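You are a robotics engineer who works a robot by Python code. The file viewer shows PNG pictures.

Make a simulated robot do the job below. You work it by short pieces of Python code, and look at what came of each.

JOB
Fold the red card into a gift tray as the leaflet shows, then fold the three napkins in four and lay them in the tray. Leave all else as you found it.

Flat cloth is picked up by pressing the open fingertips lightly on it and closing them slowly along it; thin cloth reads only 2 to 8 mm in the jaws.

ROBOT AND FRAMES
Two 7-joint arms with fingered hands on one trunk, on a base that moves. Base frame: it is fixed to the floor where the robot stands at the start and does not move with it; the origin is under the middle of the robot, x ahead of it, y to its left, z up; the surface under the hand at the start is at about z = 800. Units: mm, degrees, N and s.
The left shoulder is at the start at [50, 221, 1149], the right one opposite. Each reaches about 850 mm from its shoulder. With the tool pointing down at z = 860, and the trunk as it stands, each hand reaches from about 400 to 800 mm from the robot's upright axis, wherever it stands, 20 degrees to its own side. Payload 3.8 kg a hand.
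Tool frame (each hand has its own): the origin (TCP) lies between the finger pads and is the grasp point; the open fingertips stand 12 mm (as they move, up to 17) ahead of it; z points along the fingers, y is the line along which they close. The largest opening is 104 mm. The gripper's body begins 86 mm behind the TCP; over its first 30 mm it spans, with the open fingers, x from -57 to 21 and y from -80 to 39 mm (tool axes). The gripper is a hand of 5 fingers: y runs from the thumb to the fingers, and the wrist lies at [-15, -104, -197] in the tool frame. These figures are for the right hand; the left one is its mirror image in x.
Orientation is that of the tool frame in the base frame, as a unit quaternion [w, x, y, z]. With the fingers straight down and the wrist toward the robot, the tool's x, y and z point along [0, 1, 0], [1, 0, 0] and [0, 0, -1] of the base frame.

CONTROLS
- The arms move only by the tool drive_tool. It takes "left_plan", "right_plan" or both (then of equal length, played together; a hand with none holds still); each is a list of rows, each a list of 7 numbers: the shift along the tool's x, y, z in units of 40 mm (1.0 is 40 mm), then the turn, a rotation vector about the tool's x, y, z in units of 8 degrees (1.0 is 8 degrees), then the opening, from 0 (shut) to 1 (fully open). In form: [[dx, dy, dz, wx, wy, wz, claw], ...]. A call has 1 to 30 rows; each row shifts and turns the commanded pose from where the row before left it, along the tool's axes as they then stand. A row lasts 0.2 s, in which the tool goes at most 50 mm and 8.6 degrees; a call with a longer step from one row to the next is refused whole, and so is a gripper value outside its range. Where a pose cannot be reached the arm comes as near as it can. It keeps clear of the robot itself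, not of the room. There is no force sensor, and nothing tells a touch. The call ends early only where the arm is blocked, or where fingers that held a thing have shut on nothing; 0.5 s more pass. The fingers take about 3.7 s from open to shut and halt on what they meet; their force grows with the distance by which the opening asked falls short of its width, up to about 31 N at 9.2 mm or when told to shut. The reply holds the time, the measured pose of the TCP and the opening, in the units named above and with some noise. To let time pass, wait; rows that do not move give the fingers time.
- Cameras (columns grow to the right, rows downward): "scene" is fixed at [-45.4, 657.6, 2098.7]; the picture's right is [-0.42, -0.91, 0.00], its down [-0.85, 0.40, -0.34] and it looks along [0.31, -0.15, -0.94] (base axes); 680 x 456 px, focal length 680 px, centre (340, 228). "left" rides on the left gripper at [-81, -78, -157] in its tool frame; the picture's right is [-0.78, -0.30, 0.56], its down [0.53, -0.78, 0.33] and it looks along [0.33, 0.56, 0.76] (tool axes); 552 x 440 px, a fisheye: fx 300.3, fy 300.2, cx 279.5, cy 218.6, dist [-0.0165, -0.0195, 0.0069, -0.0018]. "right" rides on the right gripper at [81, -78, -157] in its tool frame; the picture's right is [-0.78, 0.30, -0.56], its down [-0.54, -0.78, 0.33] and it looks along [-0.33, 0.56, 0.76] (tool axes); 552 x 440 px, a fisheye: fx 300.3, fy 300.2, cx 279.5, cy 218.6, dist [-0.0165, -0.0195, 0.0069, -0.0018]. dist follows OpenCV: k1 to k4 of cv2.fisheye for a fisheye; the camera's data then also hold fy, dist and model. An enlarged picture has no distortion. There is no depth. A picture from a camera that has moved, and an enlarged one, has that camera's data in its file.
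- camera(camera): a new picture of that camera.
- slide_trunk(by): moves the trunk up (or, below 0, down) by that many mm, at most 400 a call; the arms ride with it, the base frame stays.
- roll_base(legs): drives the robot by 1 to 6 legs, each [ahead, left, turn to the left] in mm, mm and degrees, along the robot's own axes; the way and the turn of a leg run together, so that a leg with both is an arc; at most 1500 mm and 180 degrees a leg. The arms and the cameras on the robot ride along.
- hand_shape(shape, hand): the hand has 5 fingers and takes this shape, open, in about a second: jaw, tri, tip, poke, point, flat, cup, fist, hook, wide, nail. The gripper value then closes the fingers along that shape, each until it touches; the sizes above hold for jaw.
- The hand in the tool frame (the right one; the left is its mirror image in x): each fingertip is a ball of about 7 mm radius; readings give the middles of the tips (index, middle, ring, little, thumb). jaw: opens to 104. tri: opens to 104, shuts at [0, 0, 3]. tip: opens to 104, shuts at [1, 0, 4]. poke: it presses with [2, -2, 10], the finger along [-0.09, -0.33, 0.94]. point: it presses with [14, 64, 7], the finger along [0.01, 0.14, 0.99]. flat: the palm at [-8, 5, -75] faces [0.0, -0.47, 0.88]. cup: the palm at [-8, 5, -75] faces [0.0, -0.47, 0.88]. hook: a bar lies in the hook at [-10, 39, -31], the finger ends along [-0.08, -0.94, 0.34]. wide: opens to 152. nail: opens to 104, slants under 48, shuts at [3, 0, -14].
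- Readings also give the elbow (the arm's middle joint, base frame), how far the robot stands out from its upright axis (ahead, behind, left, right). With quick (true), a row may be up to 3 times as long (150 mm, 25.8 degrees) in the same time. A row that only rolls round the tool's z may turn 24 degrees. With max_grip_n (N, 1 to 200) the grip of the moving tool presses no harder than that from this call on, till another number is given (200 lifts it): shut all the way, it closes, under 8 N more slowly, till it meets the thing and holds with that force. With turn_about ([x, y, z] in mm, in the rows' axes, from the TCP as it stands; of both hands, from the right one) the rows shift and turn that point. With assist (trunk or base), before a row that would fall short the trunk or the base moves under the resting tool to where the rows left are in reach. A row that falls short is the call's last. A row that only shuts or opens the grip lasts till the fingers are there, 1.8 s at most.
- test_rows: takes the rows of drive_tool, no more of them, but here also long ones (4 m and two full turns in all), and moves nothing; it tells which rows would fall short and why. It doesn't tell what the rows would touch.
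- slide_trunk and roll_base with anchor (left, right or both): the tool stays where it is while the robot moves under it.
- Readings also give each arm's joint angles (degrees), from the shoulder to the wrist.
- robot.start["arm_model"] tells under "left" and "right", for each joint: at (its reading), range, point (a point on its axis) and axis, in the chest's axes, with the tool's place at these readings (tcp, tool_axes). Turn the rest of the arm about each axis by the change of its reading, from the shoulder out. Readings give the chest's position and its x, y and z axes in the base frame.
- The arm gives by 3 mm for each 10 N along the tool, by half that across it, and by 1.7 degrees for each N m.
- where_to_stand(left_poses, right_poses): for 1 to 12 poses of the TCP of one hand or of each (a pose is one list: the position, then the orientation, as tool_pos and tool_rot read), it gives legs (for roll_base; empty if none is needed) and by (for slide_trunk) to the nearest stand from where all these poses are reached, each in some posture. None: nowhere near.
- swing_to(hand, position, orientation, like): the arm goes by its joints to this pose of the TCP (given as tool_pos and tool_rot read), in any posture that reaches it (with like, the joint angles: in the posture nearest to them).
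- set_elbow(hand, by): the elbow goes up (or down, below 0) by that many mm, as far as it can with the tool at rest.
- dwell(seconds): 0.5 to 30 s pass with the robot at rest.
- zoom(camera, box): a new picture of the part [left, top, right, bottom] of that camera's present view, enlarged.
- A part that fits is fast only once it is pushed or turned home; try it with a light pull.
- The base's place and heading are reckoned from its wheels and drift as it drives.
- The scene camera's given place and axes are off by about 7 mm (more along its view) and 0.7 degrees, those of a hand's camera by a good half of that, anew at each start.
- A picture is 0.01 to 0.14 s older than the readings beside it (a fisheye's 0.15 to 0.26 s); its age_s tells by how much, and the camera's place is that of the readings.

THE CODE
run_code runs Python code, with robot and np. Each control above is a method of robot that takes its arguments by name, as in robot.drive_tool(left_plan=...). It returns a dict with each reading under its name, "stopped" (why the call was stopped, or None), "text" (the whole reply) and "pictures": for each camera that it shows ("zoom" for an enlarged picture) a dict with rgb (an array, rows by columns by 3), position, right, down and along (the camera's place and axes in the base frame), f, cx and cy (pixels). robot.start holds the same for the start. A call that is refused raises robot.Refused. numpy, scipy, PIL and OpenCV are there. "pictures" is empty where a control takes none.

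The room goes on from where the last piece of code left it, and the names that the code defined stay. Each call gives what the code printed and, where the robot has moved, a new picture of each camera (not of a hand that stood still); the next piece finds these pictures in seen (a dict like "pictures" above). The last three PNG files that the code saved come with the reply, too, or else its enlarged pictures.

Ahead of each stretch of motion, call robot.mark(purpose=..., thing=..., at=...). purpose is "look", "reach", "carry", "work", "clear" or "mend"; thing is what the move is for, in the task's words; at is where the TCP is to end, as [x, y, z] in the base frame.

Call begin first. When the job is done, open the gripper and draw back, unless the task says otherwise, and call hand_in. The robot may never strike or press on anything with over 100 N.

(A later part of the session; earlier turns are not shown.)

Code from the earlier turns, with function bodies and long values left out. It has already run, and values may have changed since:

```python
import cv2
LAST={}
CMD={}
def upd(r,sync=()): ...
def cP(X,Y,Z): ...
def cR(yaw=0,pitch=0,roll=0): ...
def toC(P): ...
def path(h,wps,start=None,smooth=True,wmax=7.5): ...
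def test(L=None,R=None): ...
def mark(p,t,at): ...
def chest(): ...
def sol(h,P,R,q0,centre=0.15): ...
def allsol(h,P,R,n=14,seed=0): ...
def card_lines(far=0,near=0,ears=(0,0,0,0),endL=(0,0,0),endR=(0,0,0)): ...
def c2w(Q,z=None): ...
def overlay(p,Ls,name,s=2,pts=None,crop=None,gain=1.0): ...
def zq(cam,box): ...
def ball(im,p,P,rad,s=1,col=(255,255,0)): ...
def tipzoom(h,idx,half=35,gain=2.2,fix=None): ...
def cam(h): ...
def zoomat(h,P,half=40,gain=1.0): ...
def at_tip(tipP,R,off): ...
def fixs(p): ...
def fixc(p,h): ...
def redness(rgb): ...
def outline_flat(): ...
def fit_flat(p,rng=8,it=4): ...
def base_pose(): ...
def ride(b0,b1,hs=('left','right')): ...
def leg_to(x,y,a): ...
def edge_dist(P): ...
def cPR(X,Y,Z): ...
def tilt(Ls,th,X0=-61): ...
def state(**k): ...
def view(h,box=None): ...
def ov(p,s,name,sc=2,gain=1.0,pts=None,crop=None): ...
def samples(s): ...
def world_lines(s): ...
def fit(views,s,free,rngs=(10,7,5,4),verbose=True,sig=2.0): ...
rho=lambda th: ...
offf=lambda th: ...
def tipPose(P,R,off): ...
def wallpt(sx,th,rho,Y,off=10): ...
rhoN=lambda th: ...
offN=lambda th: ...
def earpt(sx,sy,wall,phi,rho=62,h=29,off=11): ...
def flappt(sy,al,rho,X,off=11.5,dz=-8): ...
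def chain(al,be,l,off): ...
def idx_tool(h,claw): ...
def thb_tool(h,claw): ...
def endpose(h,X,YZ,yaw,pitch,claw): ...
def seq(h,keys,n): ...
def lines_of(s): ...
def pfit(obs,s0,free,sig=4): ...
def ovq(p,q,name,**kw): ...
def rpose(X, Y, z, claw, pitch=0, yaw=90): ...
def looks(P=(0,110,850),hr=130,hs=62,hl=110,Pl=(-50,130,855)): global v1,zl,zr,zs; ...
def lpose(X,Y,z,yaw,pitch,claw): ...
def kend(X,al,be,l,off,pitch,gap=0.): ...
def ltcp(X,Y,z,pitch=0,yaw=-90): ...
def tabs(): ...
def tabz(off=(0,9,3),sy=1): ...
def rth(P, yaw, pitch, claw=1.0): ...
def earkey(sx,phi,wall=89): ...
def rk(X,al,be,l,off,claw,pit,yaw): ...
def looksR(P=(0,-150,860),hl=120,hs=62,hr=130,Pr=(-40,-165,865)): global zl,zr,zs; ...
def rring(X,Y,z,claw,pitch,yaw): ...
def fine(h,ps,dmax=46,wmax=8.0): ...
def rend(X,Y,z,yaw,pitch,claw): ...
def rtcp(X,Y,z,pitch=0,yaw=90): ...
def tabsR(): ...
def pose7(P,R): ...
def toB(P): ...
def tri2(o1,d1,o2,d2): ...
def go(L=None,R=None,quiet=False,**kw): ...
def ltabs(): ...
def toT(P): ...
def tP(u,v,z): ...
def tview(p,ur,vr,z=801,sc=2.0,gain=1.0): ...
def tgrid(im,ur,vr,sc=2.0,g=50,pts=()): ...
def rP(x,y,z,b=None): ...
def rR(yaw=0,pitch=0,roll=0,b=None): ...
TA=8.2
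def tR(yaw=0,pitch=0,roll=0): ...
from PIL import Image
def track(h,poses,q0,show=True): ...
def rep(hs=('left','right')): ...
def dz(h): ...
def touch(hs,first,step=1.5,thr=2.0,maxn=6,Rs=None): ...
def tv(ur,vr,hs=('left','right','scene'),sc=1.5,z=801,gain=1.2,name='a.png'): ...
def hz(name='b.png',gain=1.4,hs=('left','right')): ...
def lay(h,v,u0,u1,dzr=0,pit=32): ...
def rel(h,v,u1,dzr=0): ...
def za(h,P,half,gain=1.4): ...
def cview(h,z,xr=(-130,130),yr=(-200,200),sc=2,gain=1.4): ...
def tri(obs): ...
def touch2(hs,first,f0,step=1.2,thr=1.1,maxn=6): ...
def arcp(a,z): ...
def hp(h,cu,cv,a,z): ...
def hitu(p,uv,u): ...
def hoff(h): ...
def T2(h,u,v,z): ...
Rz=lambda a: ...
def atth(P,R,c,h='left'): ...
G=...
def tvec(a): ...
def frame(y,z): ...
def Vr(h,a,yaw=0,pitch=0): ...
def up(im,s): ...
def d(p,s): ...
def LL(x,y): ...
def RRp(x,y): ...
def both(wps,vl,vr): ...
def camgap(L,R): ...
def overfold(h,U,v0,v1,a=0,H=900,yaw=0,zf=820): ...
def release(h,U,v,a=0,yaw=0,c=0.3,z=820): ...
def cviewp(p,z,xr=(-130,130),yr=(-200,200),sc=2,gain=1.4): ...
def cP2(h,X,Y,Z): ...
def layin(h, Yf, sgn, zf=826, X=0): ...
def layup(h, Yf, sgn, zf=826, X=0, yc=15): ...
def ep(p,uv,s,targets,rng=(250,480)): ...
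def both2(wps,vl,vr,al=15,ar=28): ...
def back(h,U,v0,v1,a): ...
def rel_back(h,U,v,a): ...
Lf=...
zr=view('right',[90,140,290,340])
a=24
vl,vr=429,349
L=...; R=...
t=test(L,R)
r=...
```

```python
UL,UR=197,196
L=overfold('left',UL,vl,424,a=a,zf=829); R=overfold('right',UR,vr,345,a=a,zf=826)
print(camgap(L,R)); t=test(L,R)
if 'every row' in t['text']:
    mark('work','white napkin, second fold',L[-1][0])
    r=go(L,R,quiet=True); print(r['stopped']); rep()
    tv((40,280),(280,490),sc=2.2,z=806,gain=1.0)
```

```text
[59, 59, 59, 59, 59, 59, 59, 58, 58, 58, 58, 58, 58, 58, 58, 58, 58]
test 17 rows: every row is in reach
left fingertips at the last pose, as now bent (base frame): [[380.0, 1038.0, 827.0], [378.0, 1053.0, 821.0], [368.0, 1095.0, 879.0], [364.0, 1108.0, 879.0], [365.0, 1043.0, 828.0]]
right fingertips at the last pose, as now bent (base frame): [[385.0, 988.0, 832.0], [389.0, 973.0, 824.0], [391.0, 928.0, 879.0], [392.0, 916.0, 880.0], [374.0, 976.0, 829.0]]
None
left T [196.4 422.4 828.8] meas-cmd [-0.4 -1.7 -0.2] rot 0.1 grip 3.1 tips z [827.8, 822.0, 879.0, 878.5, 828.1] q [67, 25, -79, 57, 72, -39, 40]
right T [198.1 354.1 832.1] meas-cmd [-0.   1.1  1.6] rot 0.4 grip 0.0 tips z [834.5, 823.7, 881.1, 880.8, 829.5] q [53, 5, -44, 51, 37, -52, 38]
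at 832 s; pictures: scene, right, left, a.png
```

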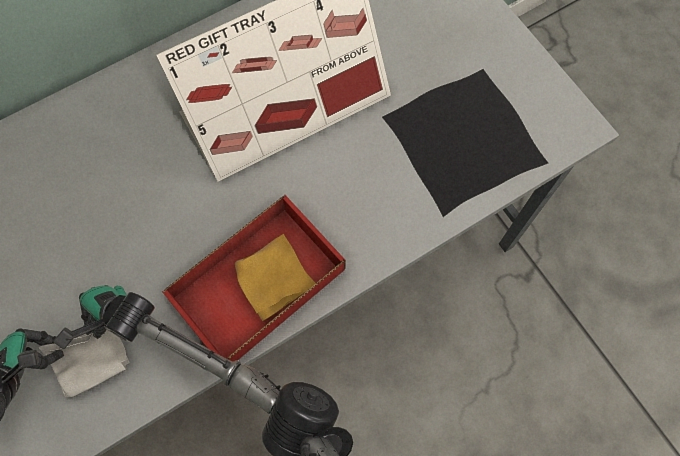

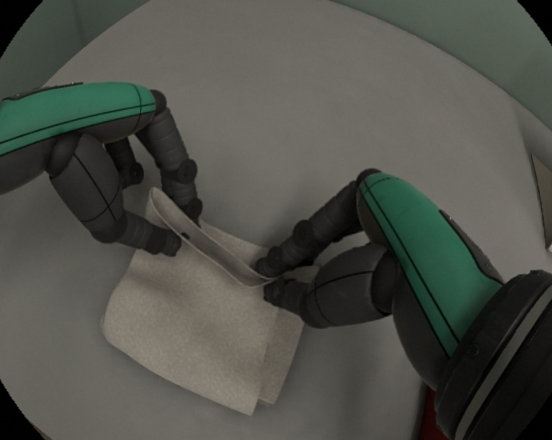

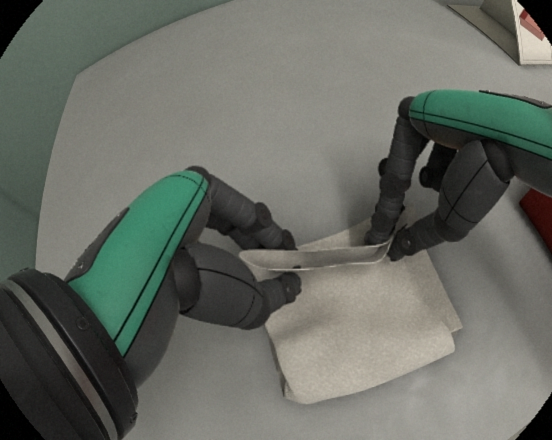

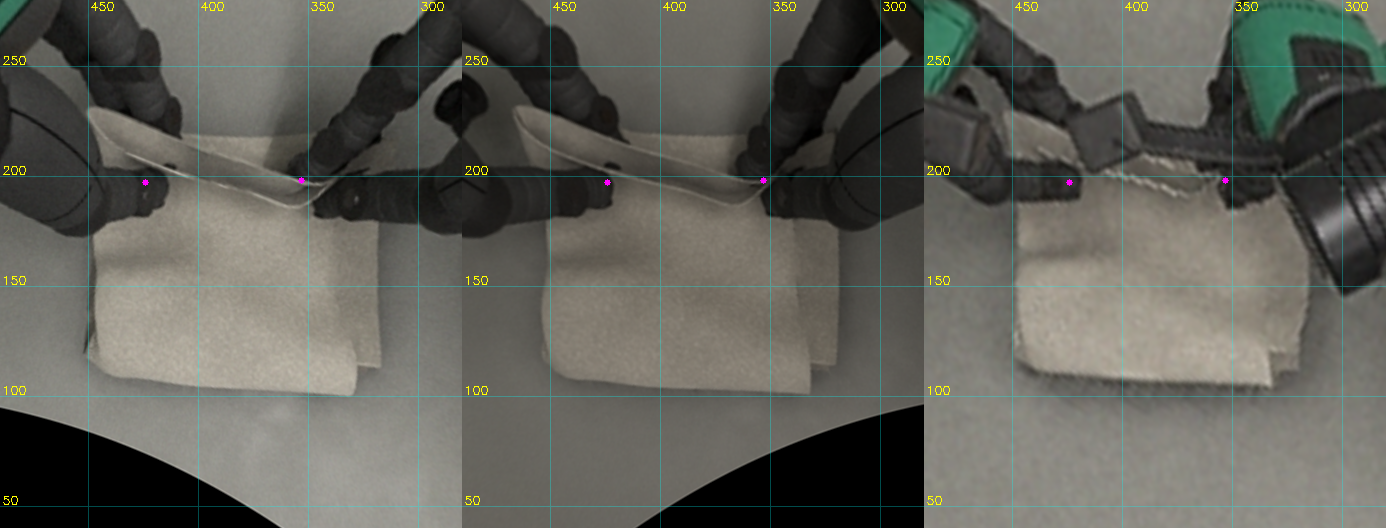

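```python
L=release('left',UL,423,a=a,z=829); R=release('right',UR,346,a=a,z=826)
R+=path('right',[(tP(170,260,935),Vr('right',12,10,8),0.45,999,4),(tP(70,170,960),tR(20,15),0.45,999,5)],start=R[-1])
L+=path('left',[(tP(205,418,884),Vr('left',18,0,0),0.45,999,3),(tP(170,385,862),tR(0,0),0.58,999,6)],start=L[-1])
print(camgap(L,R)); t=test(L,R)
if 'every row' in t['text']:
    mark('clear','white napkin',L[-1][0])
    r=go(L,R,quiet=True); print(r['stopped']); rep()
    tv((40,280),(280,490),sc=2.2,z=808,gain=1.0)
    zr=view('right',[60,110,200,250]); Image.fromarray(up(G(zr,1.4),1.6)).save('c.png')
```

```text
[57, 56, 56, 56, 56, 56, 56, 56, 56, 71, 87, 105, 119, 134, 150, 167, 185, 203]
test 18 rows: every row is in reach
left fingertips at the last pose, as now bent (base frame): [[359.0, 995.0, 858.0], [358.0, 1013.0, 859.0], [344.0, 1027.0, 928.0], [340.0, 1039.0, 933.0], [344.0, 1001.0, 860.0]]
right fingertips at the last pose, as now bent (base frame): [[280.0, 787.0, 958.0], [291.0, 773.0, 957.0], [277.0, 745.0, 1022.0], [280.0, 733.0, 1027.0], [277.0, 773.0, 955.0]]
None
left T [168.6 384.9 861.8] meas-cmd [-1.3 -0.3 -0.2] rot 0.3 grip 59.1 tips z [857.7, 857.2, 917.1, 923.4, 859.2] q [75, 21, -90, 73, 41, -59, 65]
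right T [ 69.7 170.1 960.5] meas-cmd [-0.3  0.1  0.5] rot 0.5 grip 46.9 tips z [964.8, 964.2, 1011.2, 1018.5, 949.8] q [31, 55, -37, 121, 35, -56, 33]
at 836 s; pictures: scene, right, left, a.png, c.png
```

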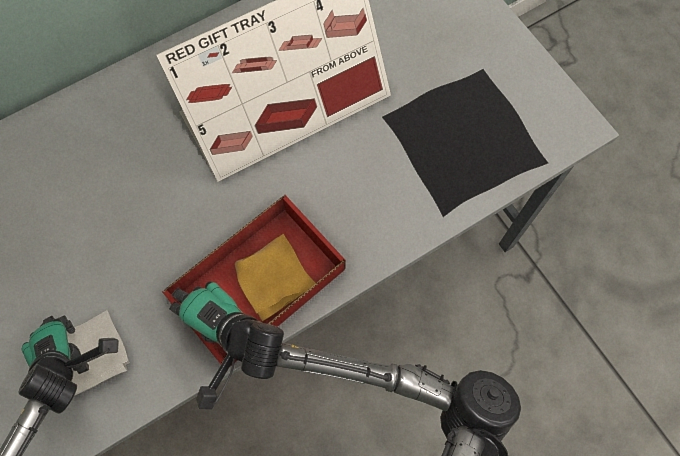

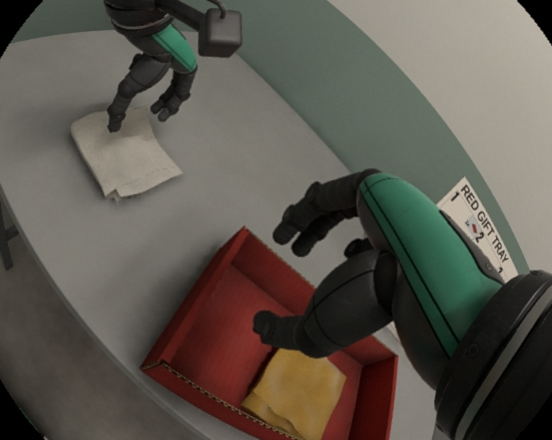

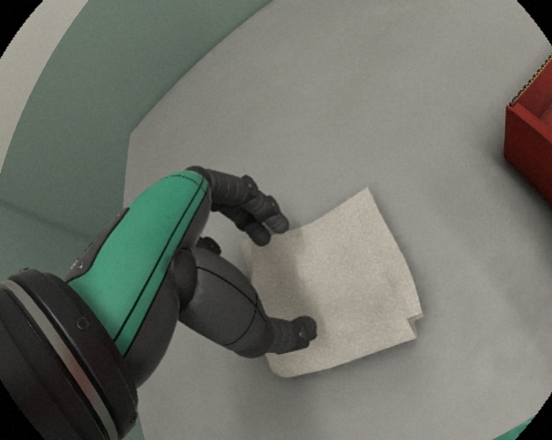

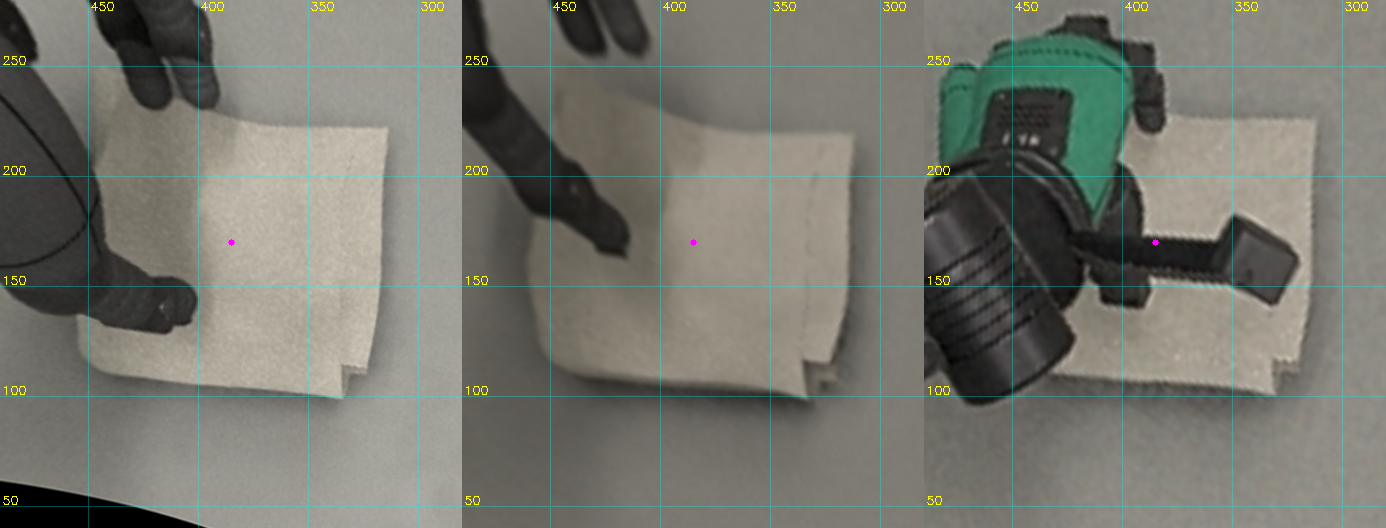

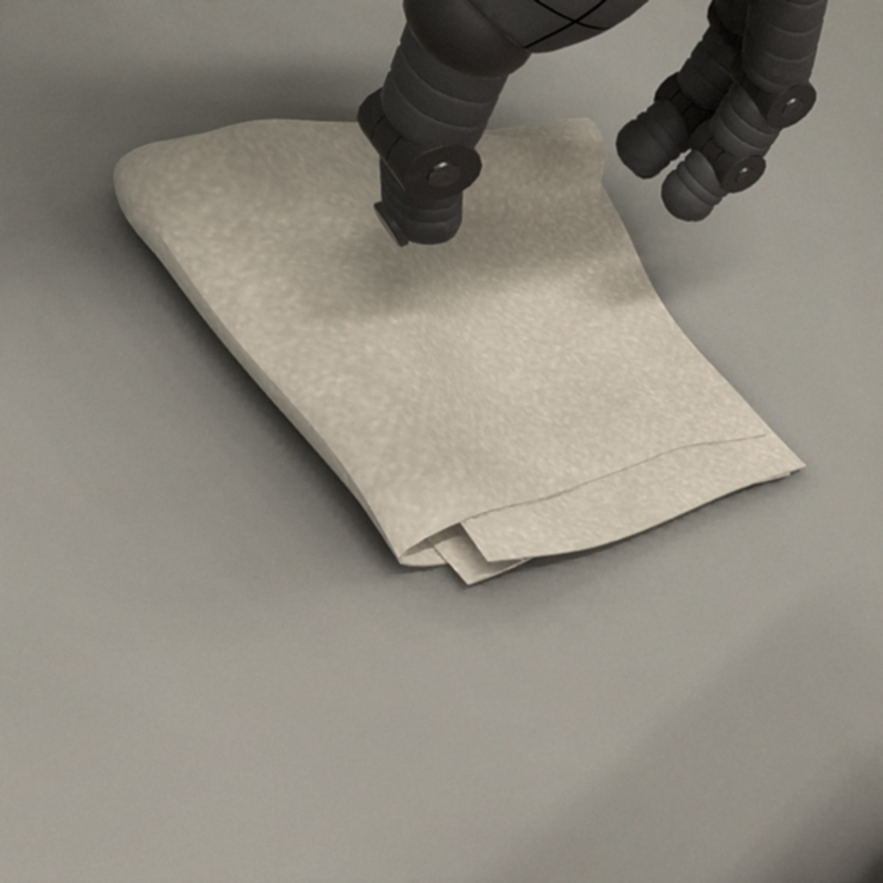

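```python
vl=384
L=path('left',[(tP(176,vl,826),tR(0,0.3),0.54,15,3),(tP(176,vl,812.2),tR(0,0.3),0.54,5,3),(tP(176,vl,812.2),tR(0,0.3),0.54,5,1)])
mark('reach','white napkin',L[-1][0])
r=go(L,quiet=True); print(r['stopped']); rep(('left',))
L=path('left',[(tP(158,vl,812.2),None,0.54,999,2),(tP(60,vl,812.2),None,0.54,999,6),(tP(42,vl,812.4),None,0.54,999,3)])
mark('work','white napkin, slide it to the edge',L[-1][0])
r=go(L,quiet=True); print(r['stopped']); rep(('left',))
tv((-60,180),(280,490),sc=2.2,z=808,gain=1.0)
```

```text
None
left T [175.1 383.  812.4] meas-cmd [-0.7 -1.1  0.2] rot 0.2 grip 56.3 tips z [808.7, 808.9, 867.6, 873.9, 809.6] q [72, 17, -93, 65, 38, -53, 67]
None
left T [ 41.1 383.5 812.9] meas-cmd [-0.8 -0.7  0.5] rot 0.2 grip 56.3 tips z [809.2, 809.4, 868.1, 874.4, 810.1] q [67, 32, -95, 101, 25, -68, 84]
at 840 s; pictures: scene, left, a.png
```

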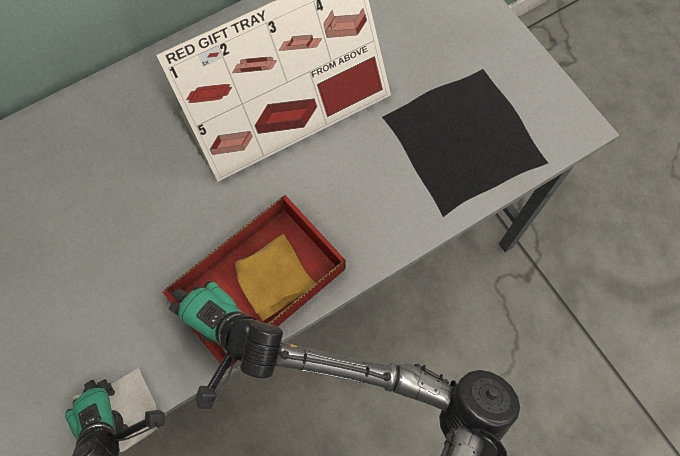

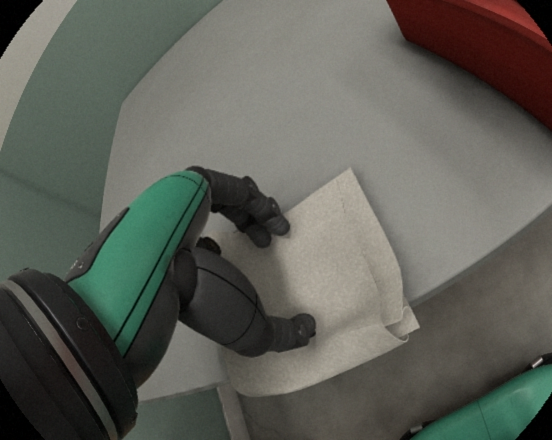

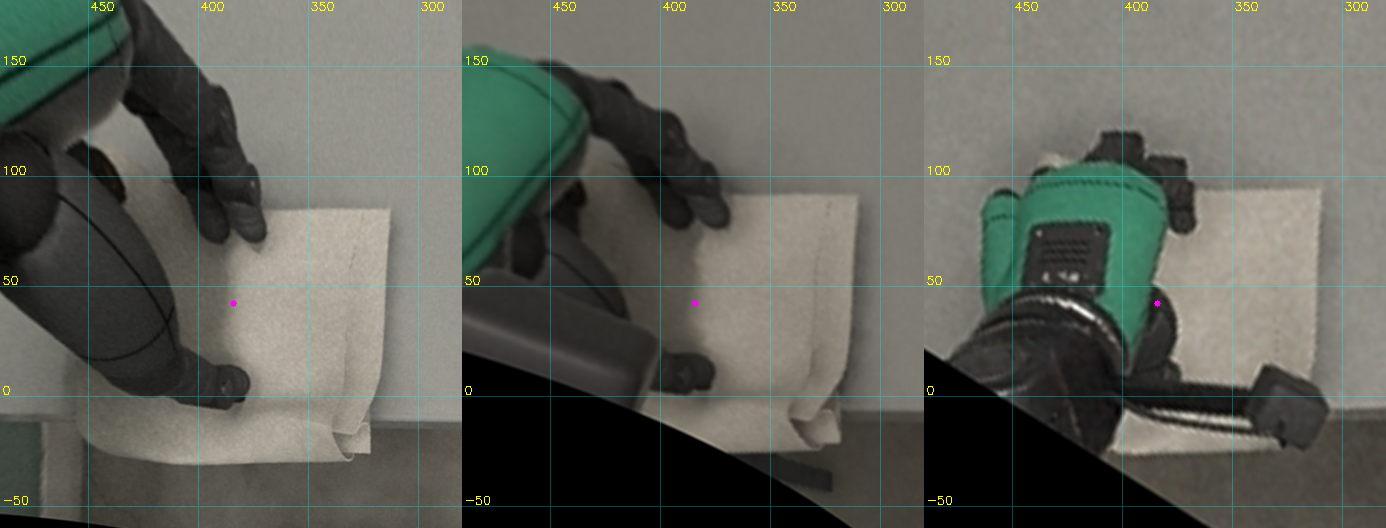

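```python
L=path('left',[(tP(42,vl,828),None,0.56,999,2),(tP(10,vl,860),tR(0,22),0.58,999,3),(tP(-42,vl,854),tR(0,45),0.56,999,4),(tP(-56,vl,818),tR(0,55),0.56,999,3)])
L2=path('left',[(tP(u,vl,z),tR(0,55),c,999,n) for u,z,c,n in [(-28,806,0.56,2),(5,807,0.56,3),(4,818,0.52,2),(-5,813,0.14,7),(-6,810.5,0,3),(-6,810.5,0,1)]],start=L[-1])
t=test(L); t2=test(L+L2)
q=np.array(LAST['left_joint angles'])
for P,Rm,c in (L+L2)[::3]:
    q,e,m,el=sol('left',P,Rm,q); print(np.round(q).astype(int),round(e,1),toT(el))
if 'every row' in t['text'] and 'every row' in t2['text']:
    mark('reach','white napkin, folded edge',L2[-1][0])
    r=go(L,quiet=True); print(r['stopped']); rep(('left',))
    zl=view('left',[200,170,400,370]); Image.fromarray(up(G(zl,1.3),1.5)).save('b.png')
```

```text
test 12 rows: every row is in reach
left fingertips at the last pose, as now bent (base frame): [[152.0, 965.0, 845.0], [149.0, 983.0, 845.0], [75.0, 988.0, 844.0], [68.0, 999.0, 847.0], [109.0, 968.0, 787.0]]
test 30 rows: every row is in reach
left fingertips at the last pose, as now bent (base frame): [[201.0, 972.0, 837.0], [199.0, 990.0, 837.0], [125.0, 995.0, 837.0], [117.0, 1006.0, 840.0], [159.0, 975.0, 780.0]]
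[ 55  32 -80 101  20 -72  75] 0.0 [-211.8  689.3 1063.1]
[ 41  35 -72 114  -4 -76  76] 0.0 [-258.8  701.  1024.5]
[ 14  33 -63 120 -43 -69  78] 0.0 [-359.   694.8  972.3]
[  0  31 -60 114 -76 -62  93] 0.0 [-422.2  682.3  959.3]
[  2  27 -62 100 -90 -63 108] 0.0 [-415.7  666.9  952.4]
[  6  25 -60  95 -87 -60 109] 0.0 [-393.   655.9  949.2]
[  6  25 -59  97 -86 -59 107] 0.0 [-393.   657.3  949.7]
[  6  25 -59  97 -86 -59 107] 0.0 [-395.2  657.9  949.8]
[  5  26 -60  97 -87 -60 108] 0.0 [-397.1  658.4  949.8]
[  5  26 -60  97 -87 -60 108] 0.0 [-397.2  658.2  949.7]
None
left T [-56.6 384.1 818.7] meas-cmd [-0.6  0.   0.7] rot 0.2 grip 58.4 tips z [845.7, 847.0, 844.6, 847.5, 785.4] q [48, 29, -117, 104, -56, -100, 118]
at 843 s; pictures: scene, left, b.png
```

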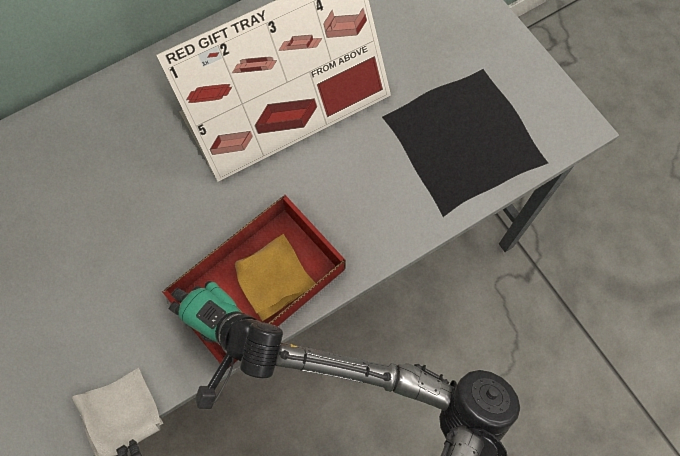

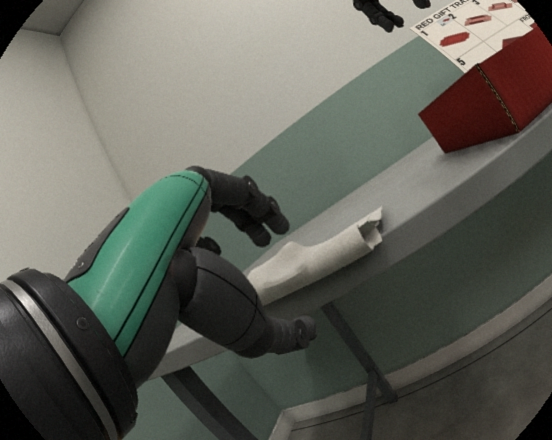

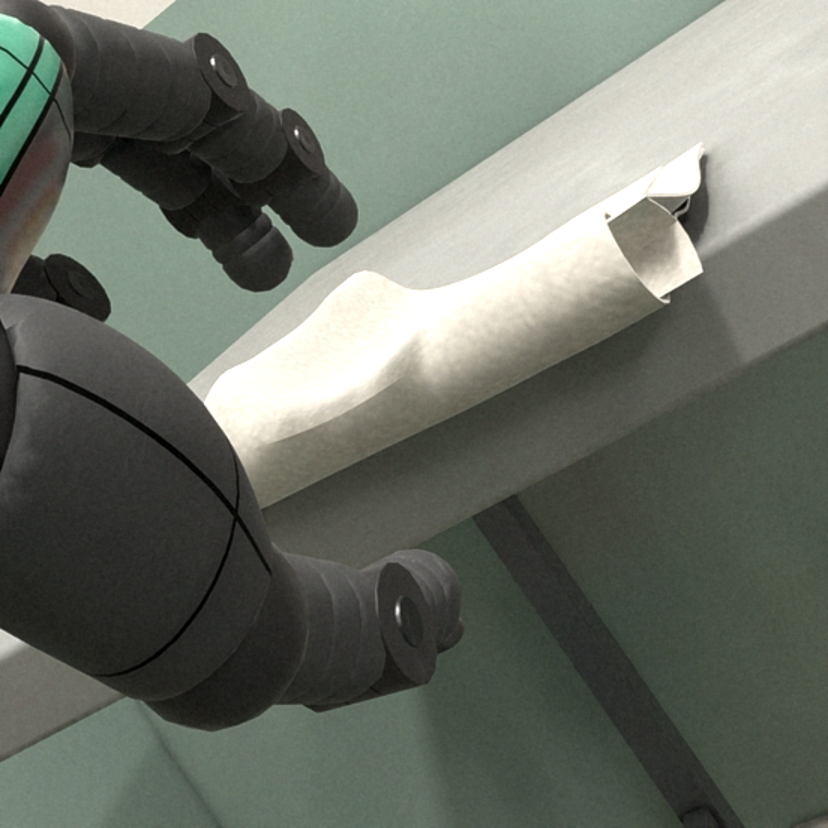

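```python
L2=path('left',[(tP(u,vl,z),tR(0,55),c,999,n) for u,z,c,n in [(-28,810,0.56,2),(5,811,0.56,3),(4,819,0.52,2),(-5,813,0.14,7),(-6,810.5,0,3),(-6,810.5,0,1)]])
t=test(L2)
if 'every row' in t['text']:
    r=go(L2,quiet=True,max_grip_n=15); print(r['stopped']); rep(('left',))
    zl=view('left',[200,170,400,370]); Image.fromarray(up(G(zl,1.3),1.5)).save('b.png')
    zs=view('scene',[215,215,335,330]); Image.fromarray(cviewp(zs,808,(-110,110),(-160,120),3,1.2)).save('a.png')
```

```text
test 18 rows: every row is in reach
left fingertips at the last pose, as now bent (base frame): [[202.0, 972.0, 838.0], [200.0, 990.0, 838.0], [125.0, 996.0, 837.0], [117.0, 1007.0, 840.0], [158.0, 975.0, 778.0]]
None
left T [ -7.2 383.8 811.9] meas-cmd [-1.2 -0.4  1.4] rot 0.2 grip 0.0 tips z [810.4, 810.8, 842.5, 844.2, 797.0] q [50, 28, -114, 97, -53, -93, 120]
at 849 s; pictures: scene, left, b.png, a.png
```

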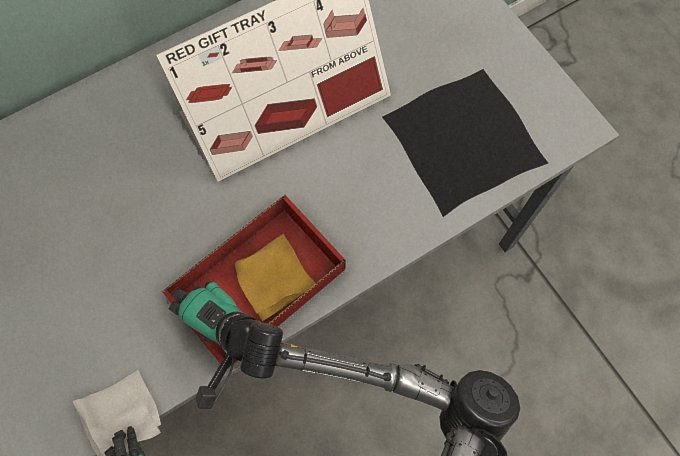

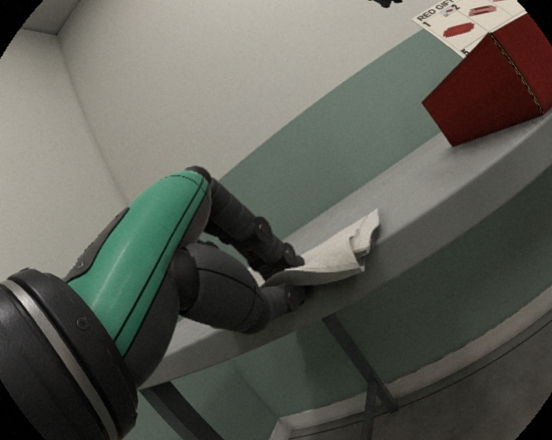

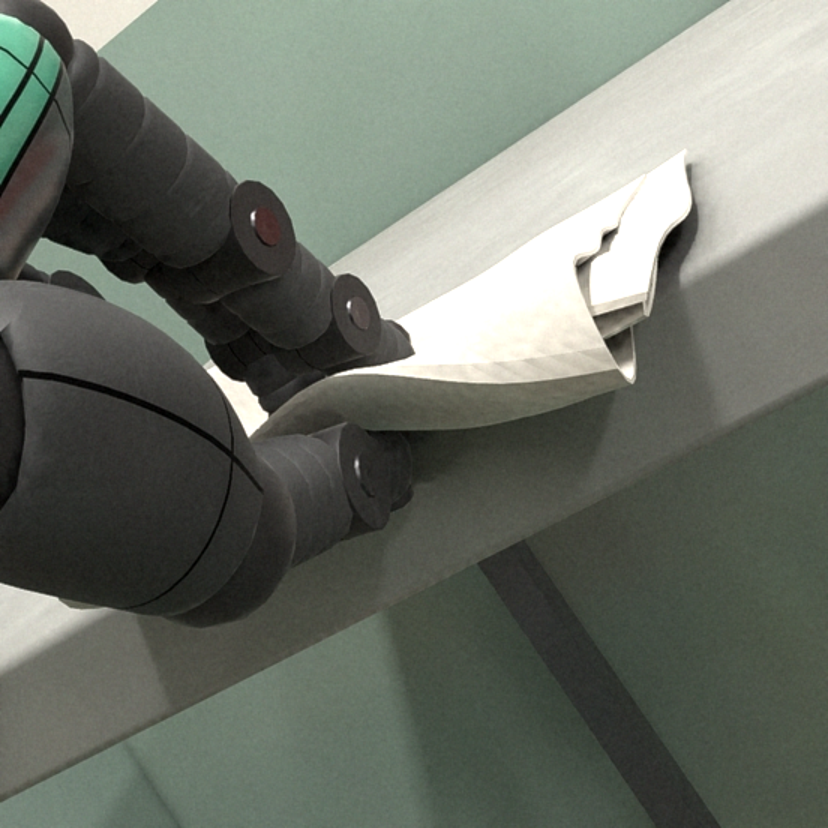

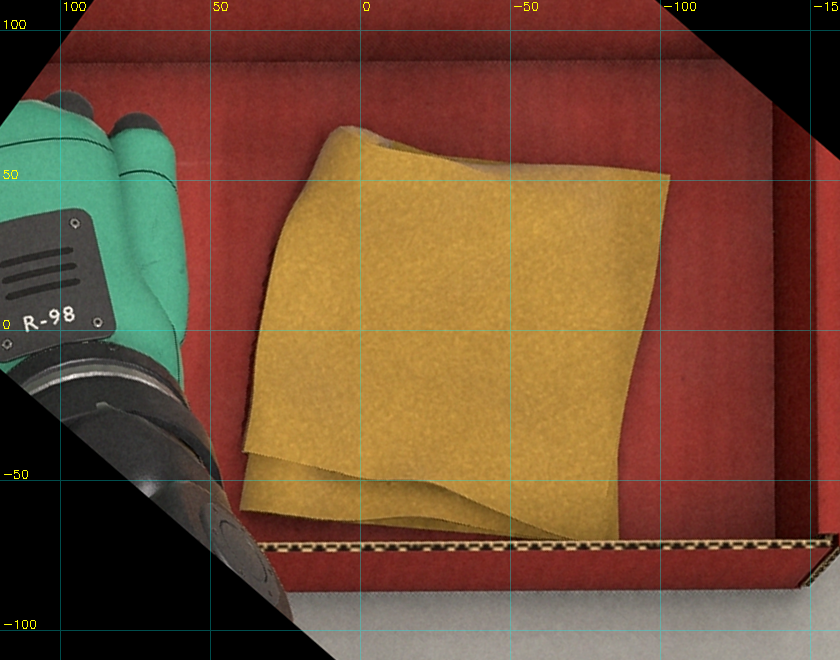

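```python
L=path('left',[(tP(-11,vl,816),tR(0,55),0,999,2),(tP(-8,vl,840),tR(0,49),0,999,2),(tP(12,vl,895),tR(-4,30),0,999,3),(tP(15,392,960),tR(-24,12),0,999,4),(tP(-10,404,1003),tR(-58,3),0,999,6)])
R=path('right',[(None,None,0.45,999,4),(tP(25,0,980),tR(10,15),0.45,999,12)])
print(camgap(L,R)); t=test(L,R)
if 'every row' in t['text']:
    mark('carry','white napkin',L[-1][0])
    r=go(L,R,quiet=True); print(r['stopped']); rep()
    zl=view('left',[220,190,440,410]); Image.fromarray(up(G(zl,1.2),1.5)).save('b.png')
```

```text
[292, 289, 273, 252, 222, 191, 169, 169, 178, 195, 216, 244, 275, 307, 340, 374, 385]
test 17 rows: every row is in reach
left fingertips at the last pose, as now bent (base frame): [[166.0, 991.0, 999.0], [179.0, 1001.0, 998.0], [185.0, 1020.0, 1064.0], [192.0, 1028.0, 1069.0], [162.0, 1008.0, 999.0]]
right fingertips at the last pose, as now bent (base frame): [[290.0, 620.0, 985.0], [295.0, 603.0, 985.0], [252.0, 572.0, 1033.0], [253.0, 560.0, 1039.0], [235.0, 593.0, 970.0]]
None
left T [ -10.2  404.1 1003.6] meas-cmd [-0.2  0.1  0.6] rot 0.3 grip 0.0 tips z [999.3, 999.1, 1069.2, 1073.1, 998.1] q [96, 57, -97, 120, 84, -45, 6]
right T [ 2.510e+01 -3.000e-01  9.811e+02] meas-cmd [ 0.2 -0.3  1.1] rot 0.6 grip 46.9 tips z [985.6, 984.9, 1031.6, 1038.8, 970.2] q [13, 103, -30, 125, 40, -23, 60]
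at 853 s; pictures: scene, right, left, b.png
```

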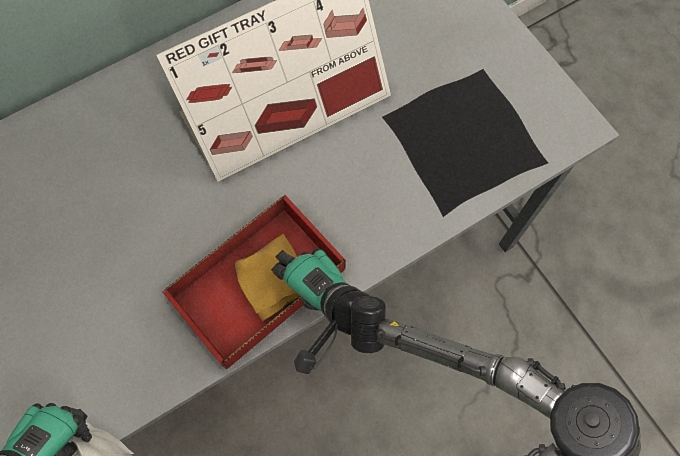

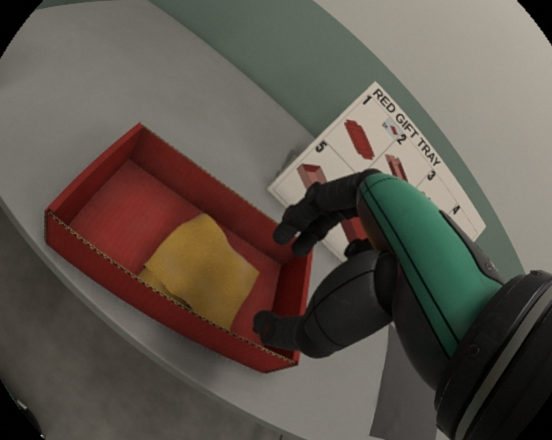

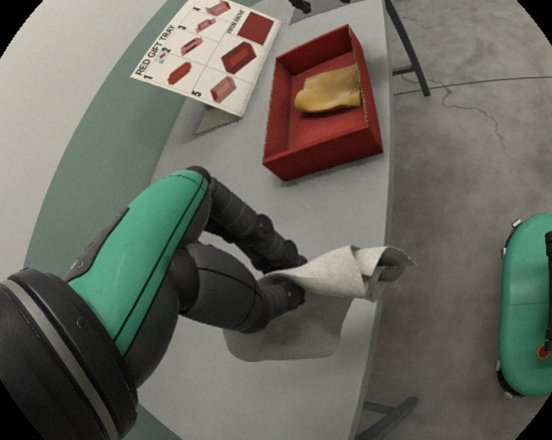

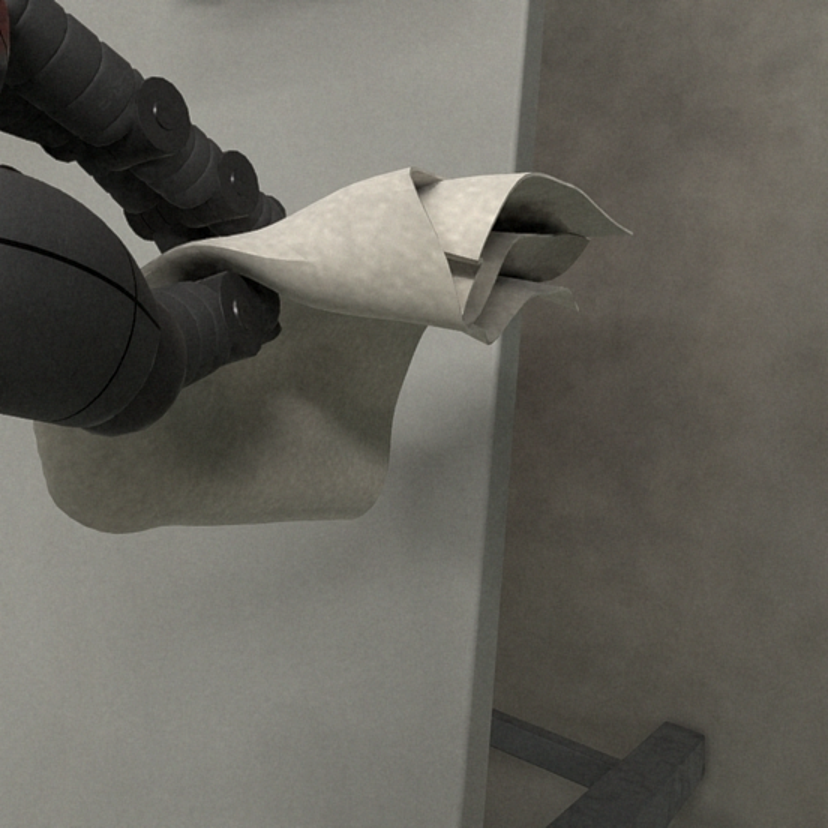

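```python
import inspect
mark('carry','white napkin',cP(0,105,1005))
r=robot.roll_base(legs=[leg_to(*np.r_[tP(-335,70,0)[:2],TA])]); upd(r,('left','right')); print(r['stopped']); rep()
print(toC(CMD['left'][0]), base_pose())
Image.fromarray(np.hstack([cview('left',803),cview('right',803),cview('scene',803,gain=1)])).save('a.png')
```

```text
None
left T [ 100.8  137.1 1003.7] meas-cmd [0. 0. 0.] rot 0.0 grip 0.0 tips z [999.4, 999.2, 1069.3, 1073.2, 998.2] q [96, 57, -97, 120, 84, -45, 6]
right T [ 133.8 -267.2  981.4] meas-cmd [0. 0. 0.] rot 0.0 grip 46.9 tips z [985.7, 985.0, 1032.0, 1039.2, 970.6] q [13, 103, -30, 125, 41, -23, 59]
[   3.5   99.5 1003.7] [-104.9  621.5    8.5]
at 856 s; pictures: scene, right, left
```

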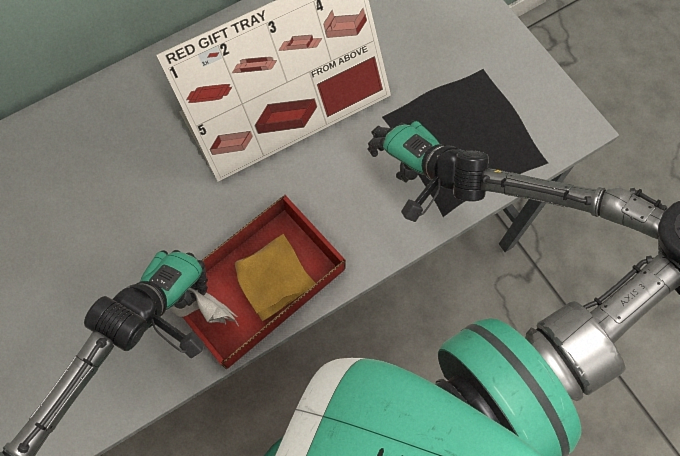

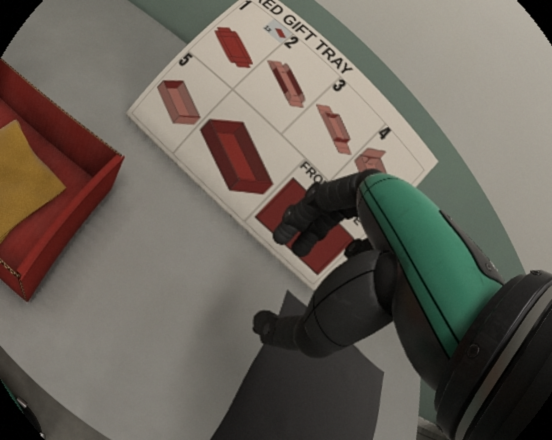

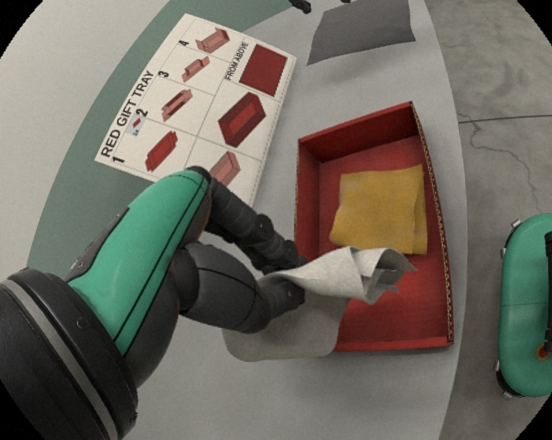

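View a.png

```text
The path a.png is not an absolute path, it should start with `/`. Maybe you meant /a.png?
```

```python
import os; print(os.getcwd())
Image.fromarray(np.hstack([cview('left',803),cview('left',866),cview('scene',803,gain=1)])).save('b.png')
```

```text
/workdir/runs/start0
at 856 s; pictures: none, as the robot has not moved
```

View /workdir/runs/start0/b.png

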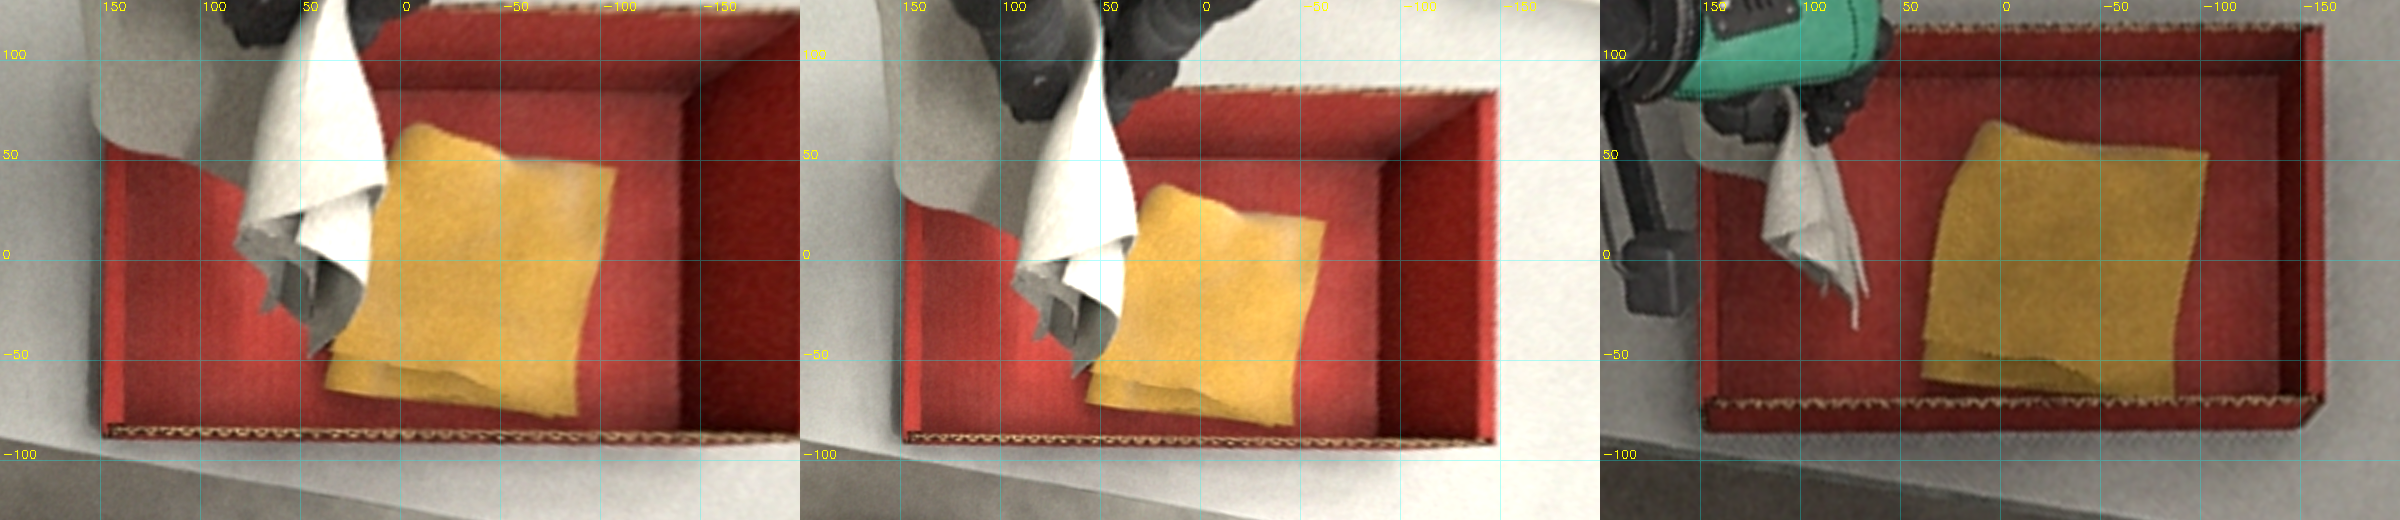

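```python
def laywp(yc,X=-2):
    pts=[(110,940,-4,2),(101,908,-13,3),(76,876,-24,3),(50,855,-32,3),(31,846,-36,2)]
    return [(cP(X,Y,z),cR(-(90-yc),p),0,999,n) for Y,z,p,n in pts]
for yc in (15,8,2):
    L=path('left',laywp(yc)); print(yc,len(L)); test(L)
```

```text
15 13
test 13 rows: every row is in reach
left fingertips at the last pose, as now bent (base frame): [[324.0, 677.0, 842.0], [339.0, 687.0, 841.0], [373.0, 665.0, 901.0], [384.0, 670.0, 906.0], [327.0, 692.0, 850.0]]
8 14
test 14 rows: every row is in reach
left fingertips at the last pose, as now bent (base frame): [[324.0, 678.0, 842.0], [339.0, 686.0, 841.0], [371.0, 660.0, 901.0], [382.0, 664.0, 906.0], [328.0, 693.0, 850.0]]
2 14
test 14 rows: every row is in reach
left fingertips at the last pose, as now bent (base frame): [[324.0, 679.0, 842.0], [340.0, 686.0, 841.0], [369.0, 656.0, 901.0], [381.0, 659.0, 906.0], [330.0, 693.0, 850.0]]
at 856 s; pictures: scene
```

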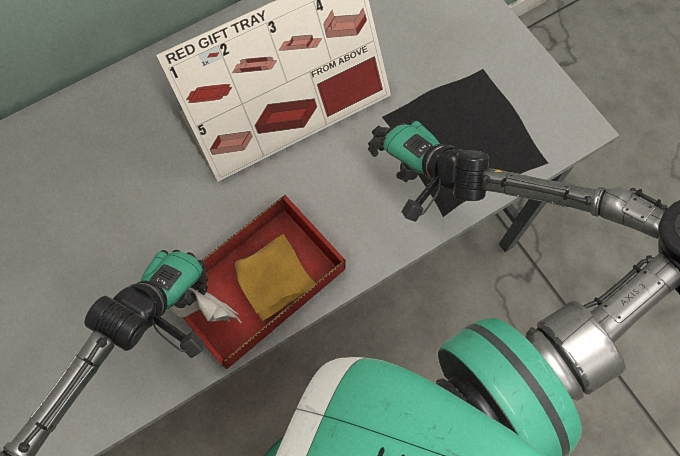

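```python
pa=view('scene',[150,250,270,350]); pb=view('left',[220,200,440,370])
Image.fromarray(np.hstack([cv2.resize(pa['rgb'],(840,700)),cv2.resize(pb['rgb'],(900,700))])).save('a.png')
print(pa['rgb'].shape,pb['rgb'].shape)
```

```text
(456, 680, 3) (552, 552, 3)
at 856 s; pictures: a.png
```

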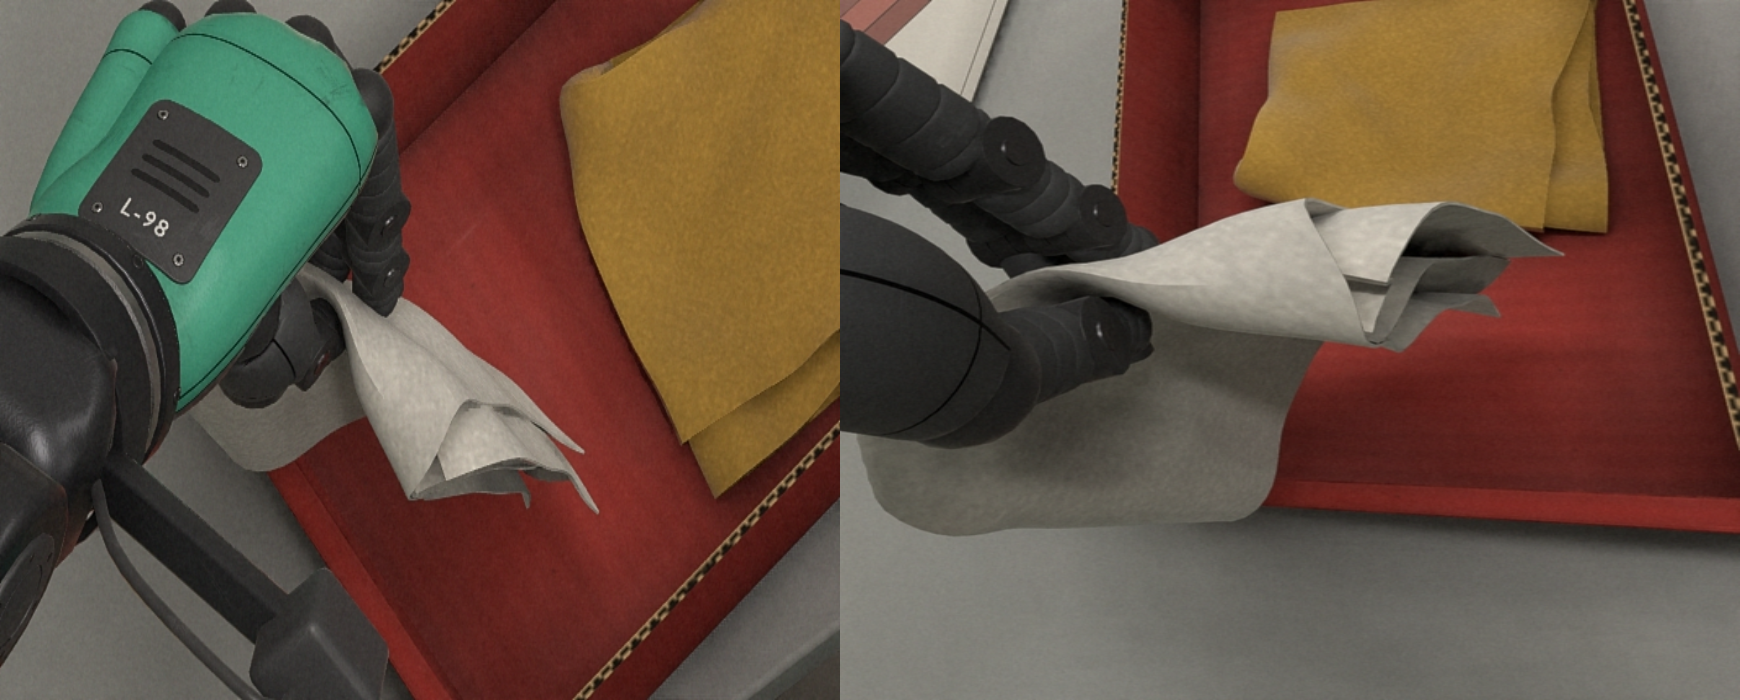

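```python
def A(x,y): return (x*680/840,y*456/700)
def B(x,y): return ((x-840)*552/900,y*552/700)
for nm,a,b in [('far low',(258,470),(1255,515)),('far up?',(258,470),(930,530)),('near low1',(598,513),(1563,254)),('near low2',(585,453),(1563,254)),('near low3',(598,513),(1500,315)),('near top',(413,497),(1375,348)),('n2',(470,402),(1310,200))]:
    t=tri([(pa,A(*a)),(pb,B(*b))]) if 'obs' in inspect.getsource(tri) or True else None
    try: print(nm,np.round(toC(t[0]),0),t[1:])
    except Exception as e: print(nm,t)
print(toC(pb['position']))
```

```text
far low [ 22. 150. 890.] ([0.1, 0.1],)
far up? [ -42.  148. 1089.] ([3.3, 3.3],)
near low1 [-65.  77. 912.] ([1.4, 1.4],)
near low2 [-58.  74. 915.] ([9.2, 9.2],)
near low3 [-32.  72. 806.] ([4.2, 4.2],)
near top [-47. 117. 993.] ([1.1, 1.1],)
n2 [ -46.   91. 1014.] ([1.0, 1.0],)
[-103.8  146.9 1157.8]
at 856 s; pictures: none, as the robot has not moved
```

```python
pts=[(97,985,-88,1,3),(98,950,-95,-3,3),(113,921,-96,-10,3),(104,897,-95,-17,2),(76,870,-93,-25,3),(48,853,-91,-32,2),(27,846,-90,-36,3)]
L=path('left',[(cP(4,Y,z),cR(y,p),0,999,n) for Y,z,y,p,n in pts]); test(L)
q=np.array(LAST['left_joint angles'],float)
for P,R,c in L[::2]:
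    q,e,m,el=sol('left',P,R,q); print(np.round(q).astype(int),np.round(e,1),np.round(m,1),np.round(el))
```

```text
test 19 rows: every row is in reach
left fingertips at the last pose, as now bent (base frame): [[331.0, 678.0, 842.0], [347.0, 683.0, 841.0], [375.0, 653.0, 901.0], [387.0, 655.0, 906.0], [337.0, 691.0, 850.0]]
[ 77  55 -77 116  85 -54  -6] 0.0 27.6 [  46. 1090. 1176.]
[ 69  50 -68 109  92 -63 -26] 0.0 34.5 [  58. 1075. 1146.]
[ 66  46 -67 106  90 -66 -32] 0.0 37.7 [  65. 1064. 1131.]
[ 65  44 -69 104  88 -69 -34] 0.0 39.8 [  71. 1057. 1125.]
[ 66  44 -72 103  85 -70 -34] 0.0 40.8 [  74. 1054. 1126.]
[ 69  38 -77 100  80 -72 -29] 0.0 42.7 [  95. 1034. 1126.]
[ 71  32 -82  95  76 -74 -24] 0.0 40.9 [ 116. 1009. 1125.]
[ 73  23 -86  87  73 -77 -19] 0.0 38.4 [ 141.  969. 1124.]
[ 74  15 -89  79  73 -79 -17] 0.0 36.1 [ 157.  931. 1124.]
[ 74  11 -90  74  72 -80 -16] 0.0 33.5 [ 163.  908. 1125.]
at 856 s; pictures: scene
```

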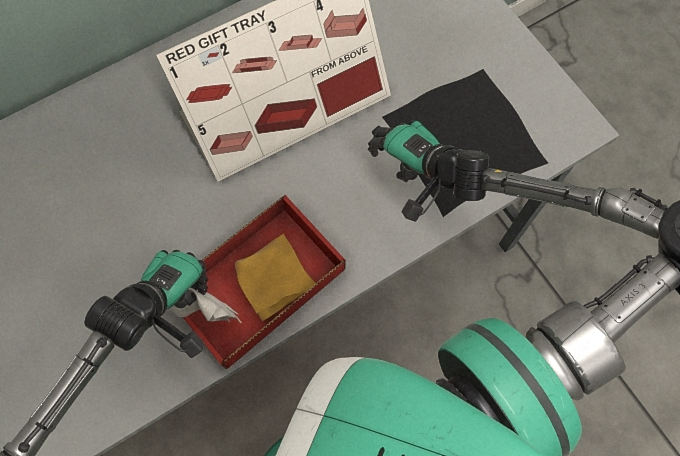

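```python
mark('carry','white napkin',cP(4,27,846))
r=go(L[:6]); rep(('left',))
Image.fromarray(np.hstack([cview('left',840),cview('scene',840,gain=1)])).save('a.png')
```

```text
t 857.9
left pos [320.2 747.6 949.5] card [  4.   97.7 949.5] meas-cmd [ 0.1 -0.2 -0.5] rot err 0.2 grip 0.0 tri
   tips(tool) [[-9.8, 1.1, 4.4], [6.8, 1.6, 4.6], [24.9, -3.8, -65.9], [37.0, -6.0, -69.9], [-0.8, -12.7, 4.2]]
   tips(card) [[-5.8, 97.7, 945.1], [10.7, 95.8, 944.8], [29.0, 95.7, 1015.5], [41.3, 96.7, 1019.5], [4.4, 110.7, 946.0]]
   q [89.8, 47.4, -96.6, 104.7, 104.6, -52.6, -36.6] elbow [82.2, 1069.0, 1203.9]
left T [101.6 135.5 949.5] meas-cmd [ 0.1 -0.2 -0.5] rot 0.2 grip 0.0 tips z [945.1, 944.8, 1015.5, 1019.5, 946.0] q [90, 47, -97, 105, 105, -53, -37]
at 858 s; pictures: scene, left, a.png
```

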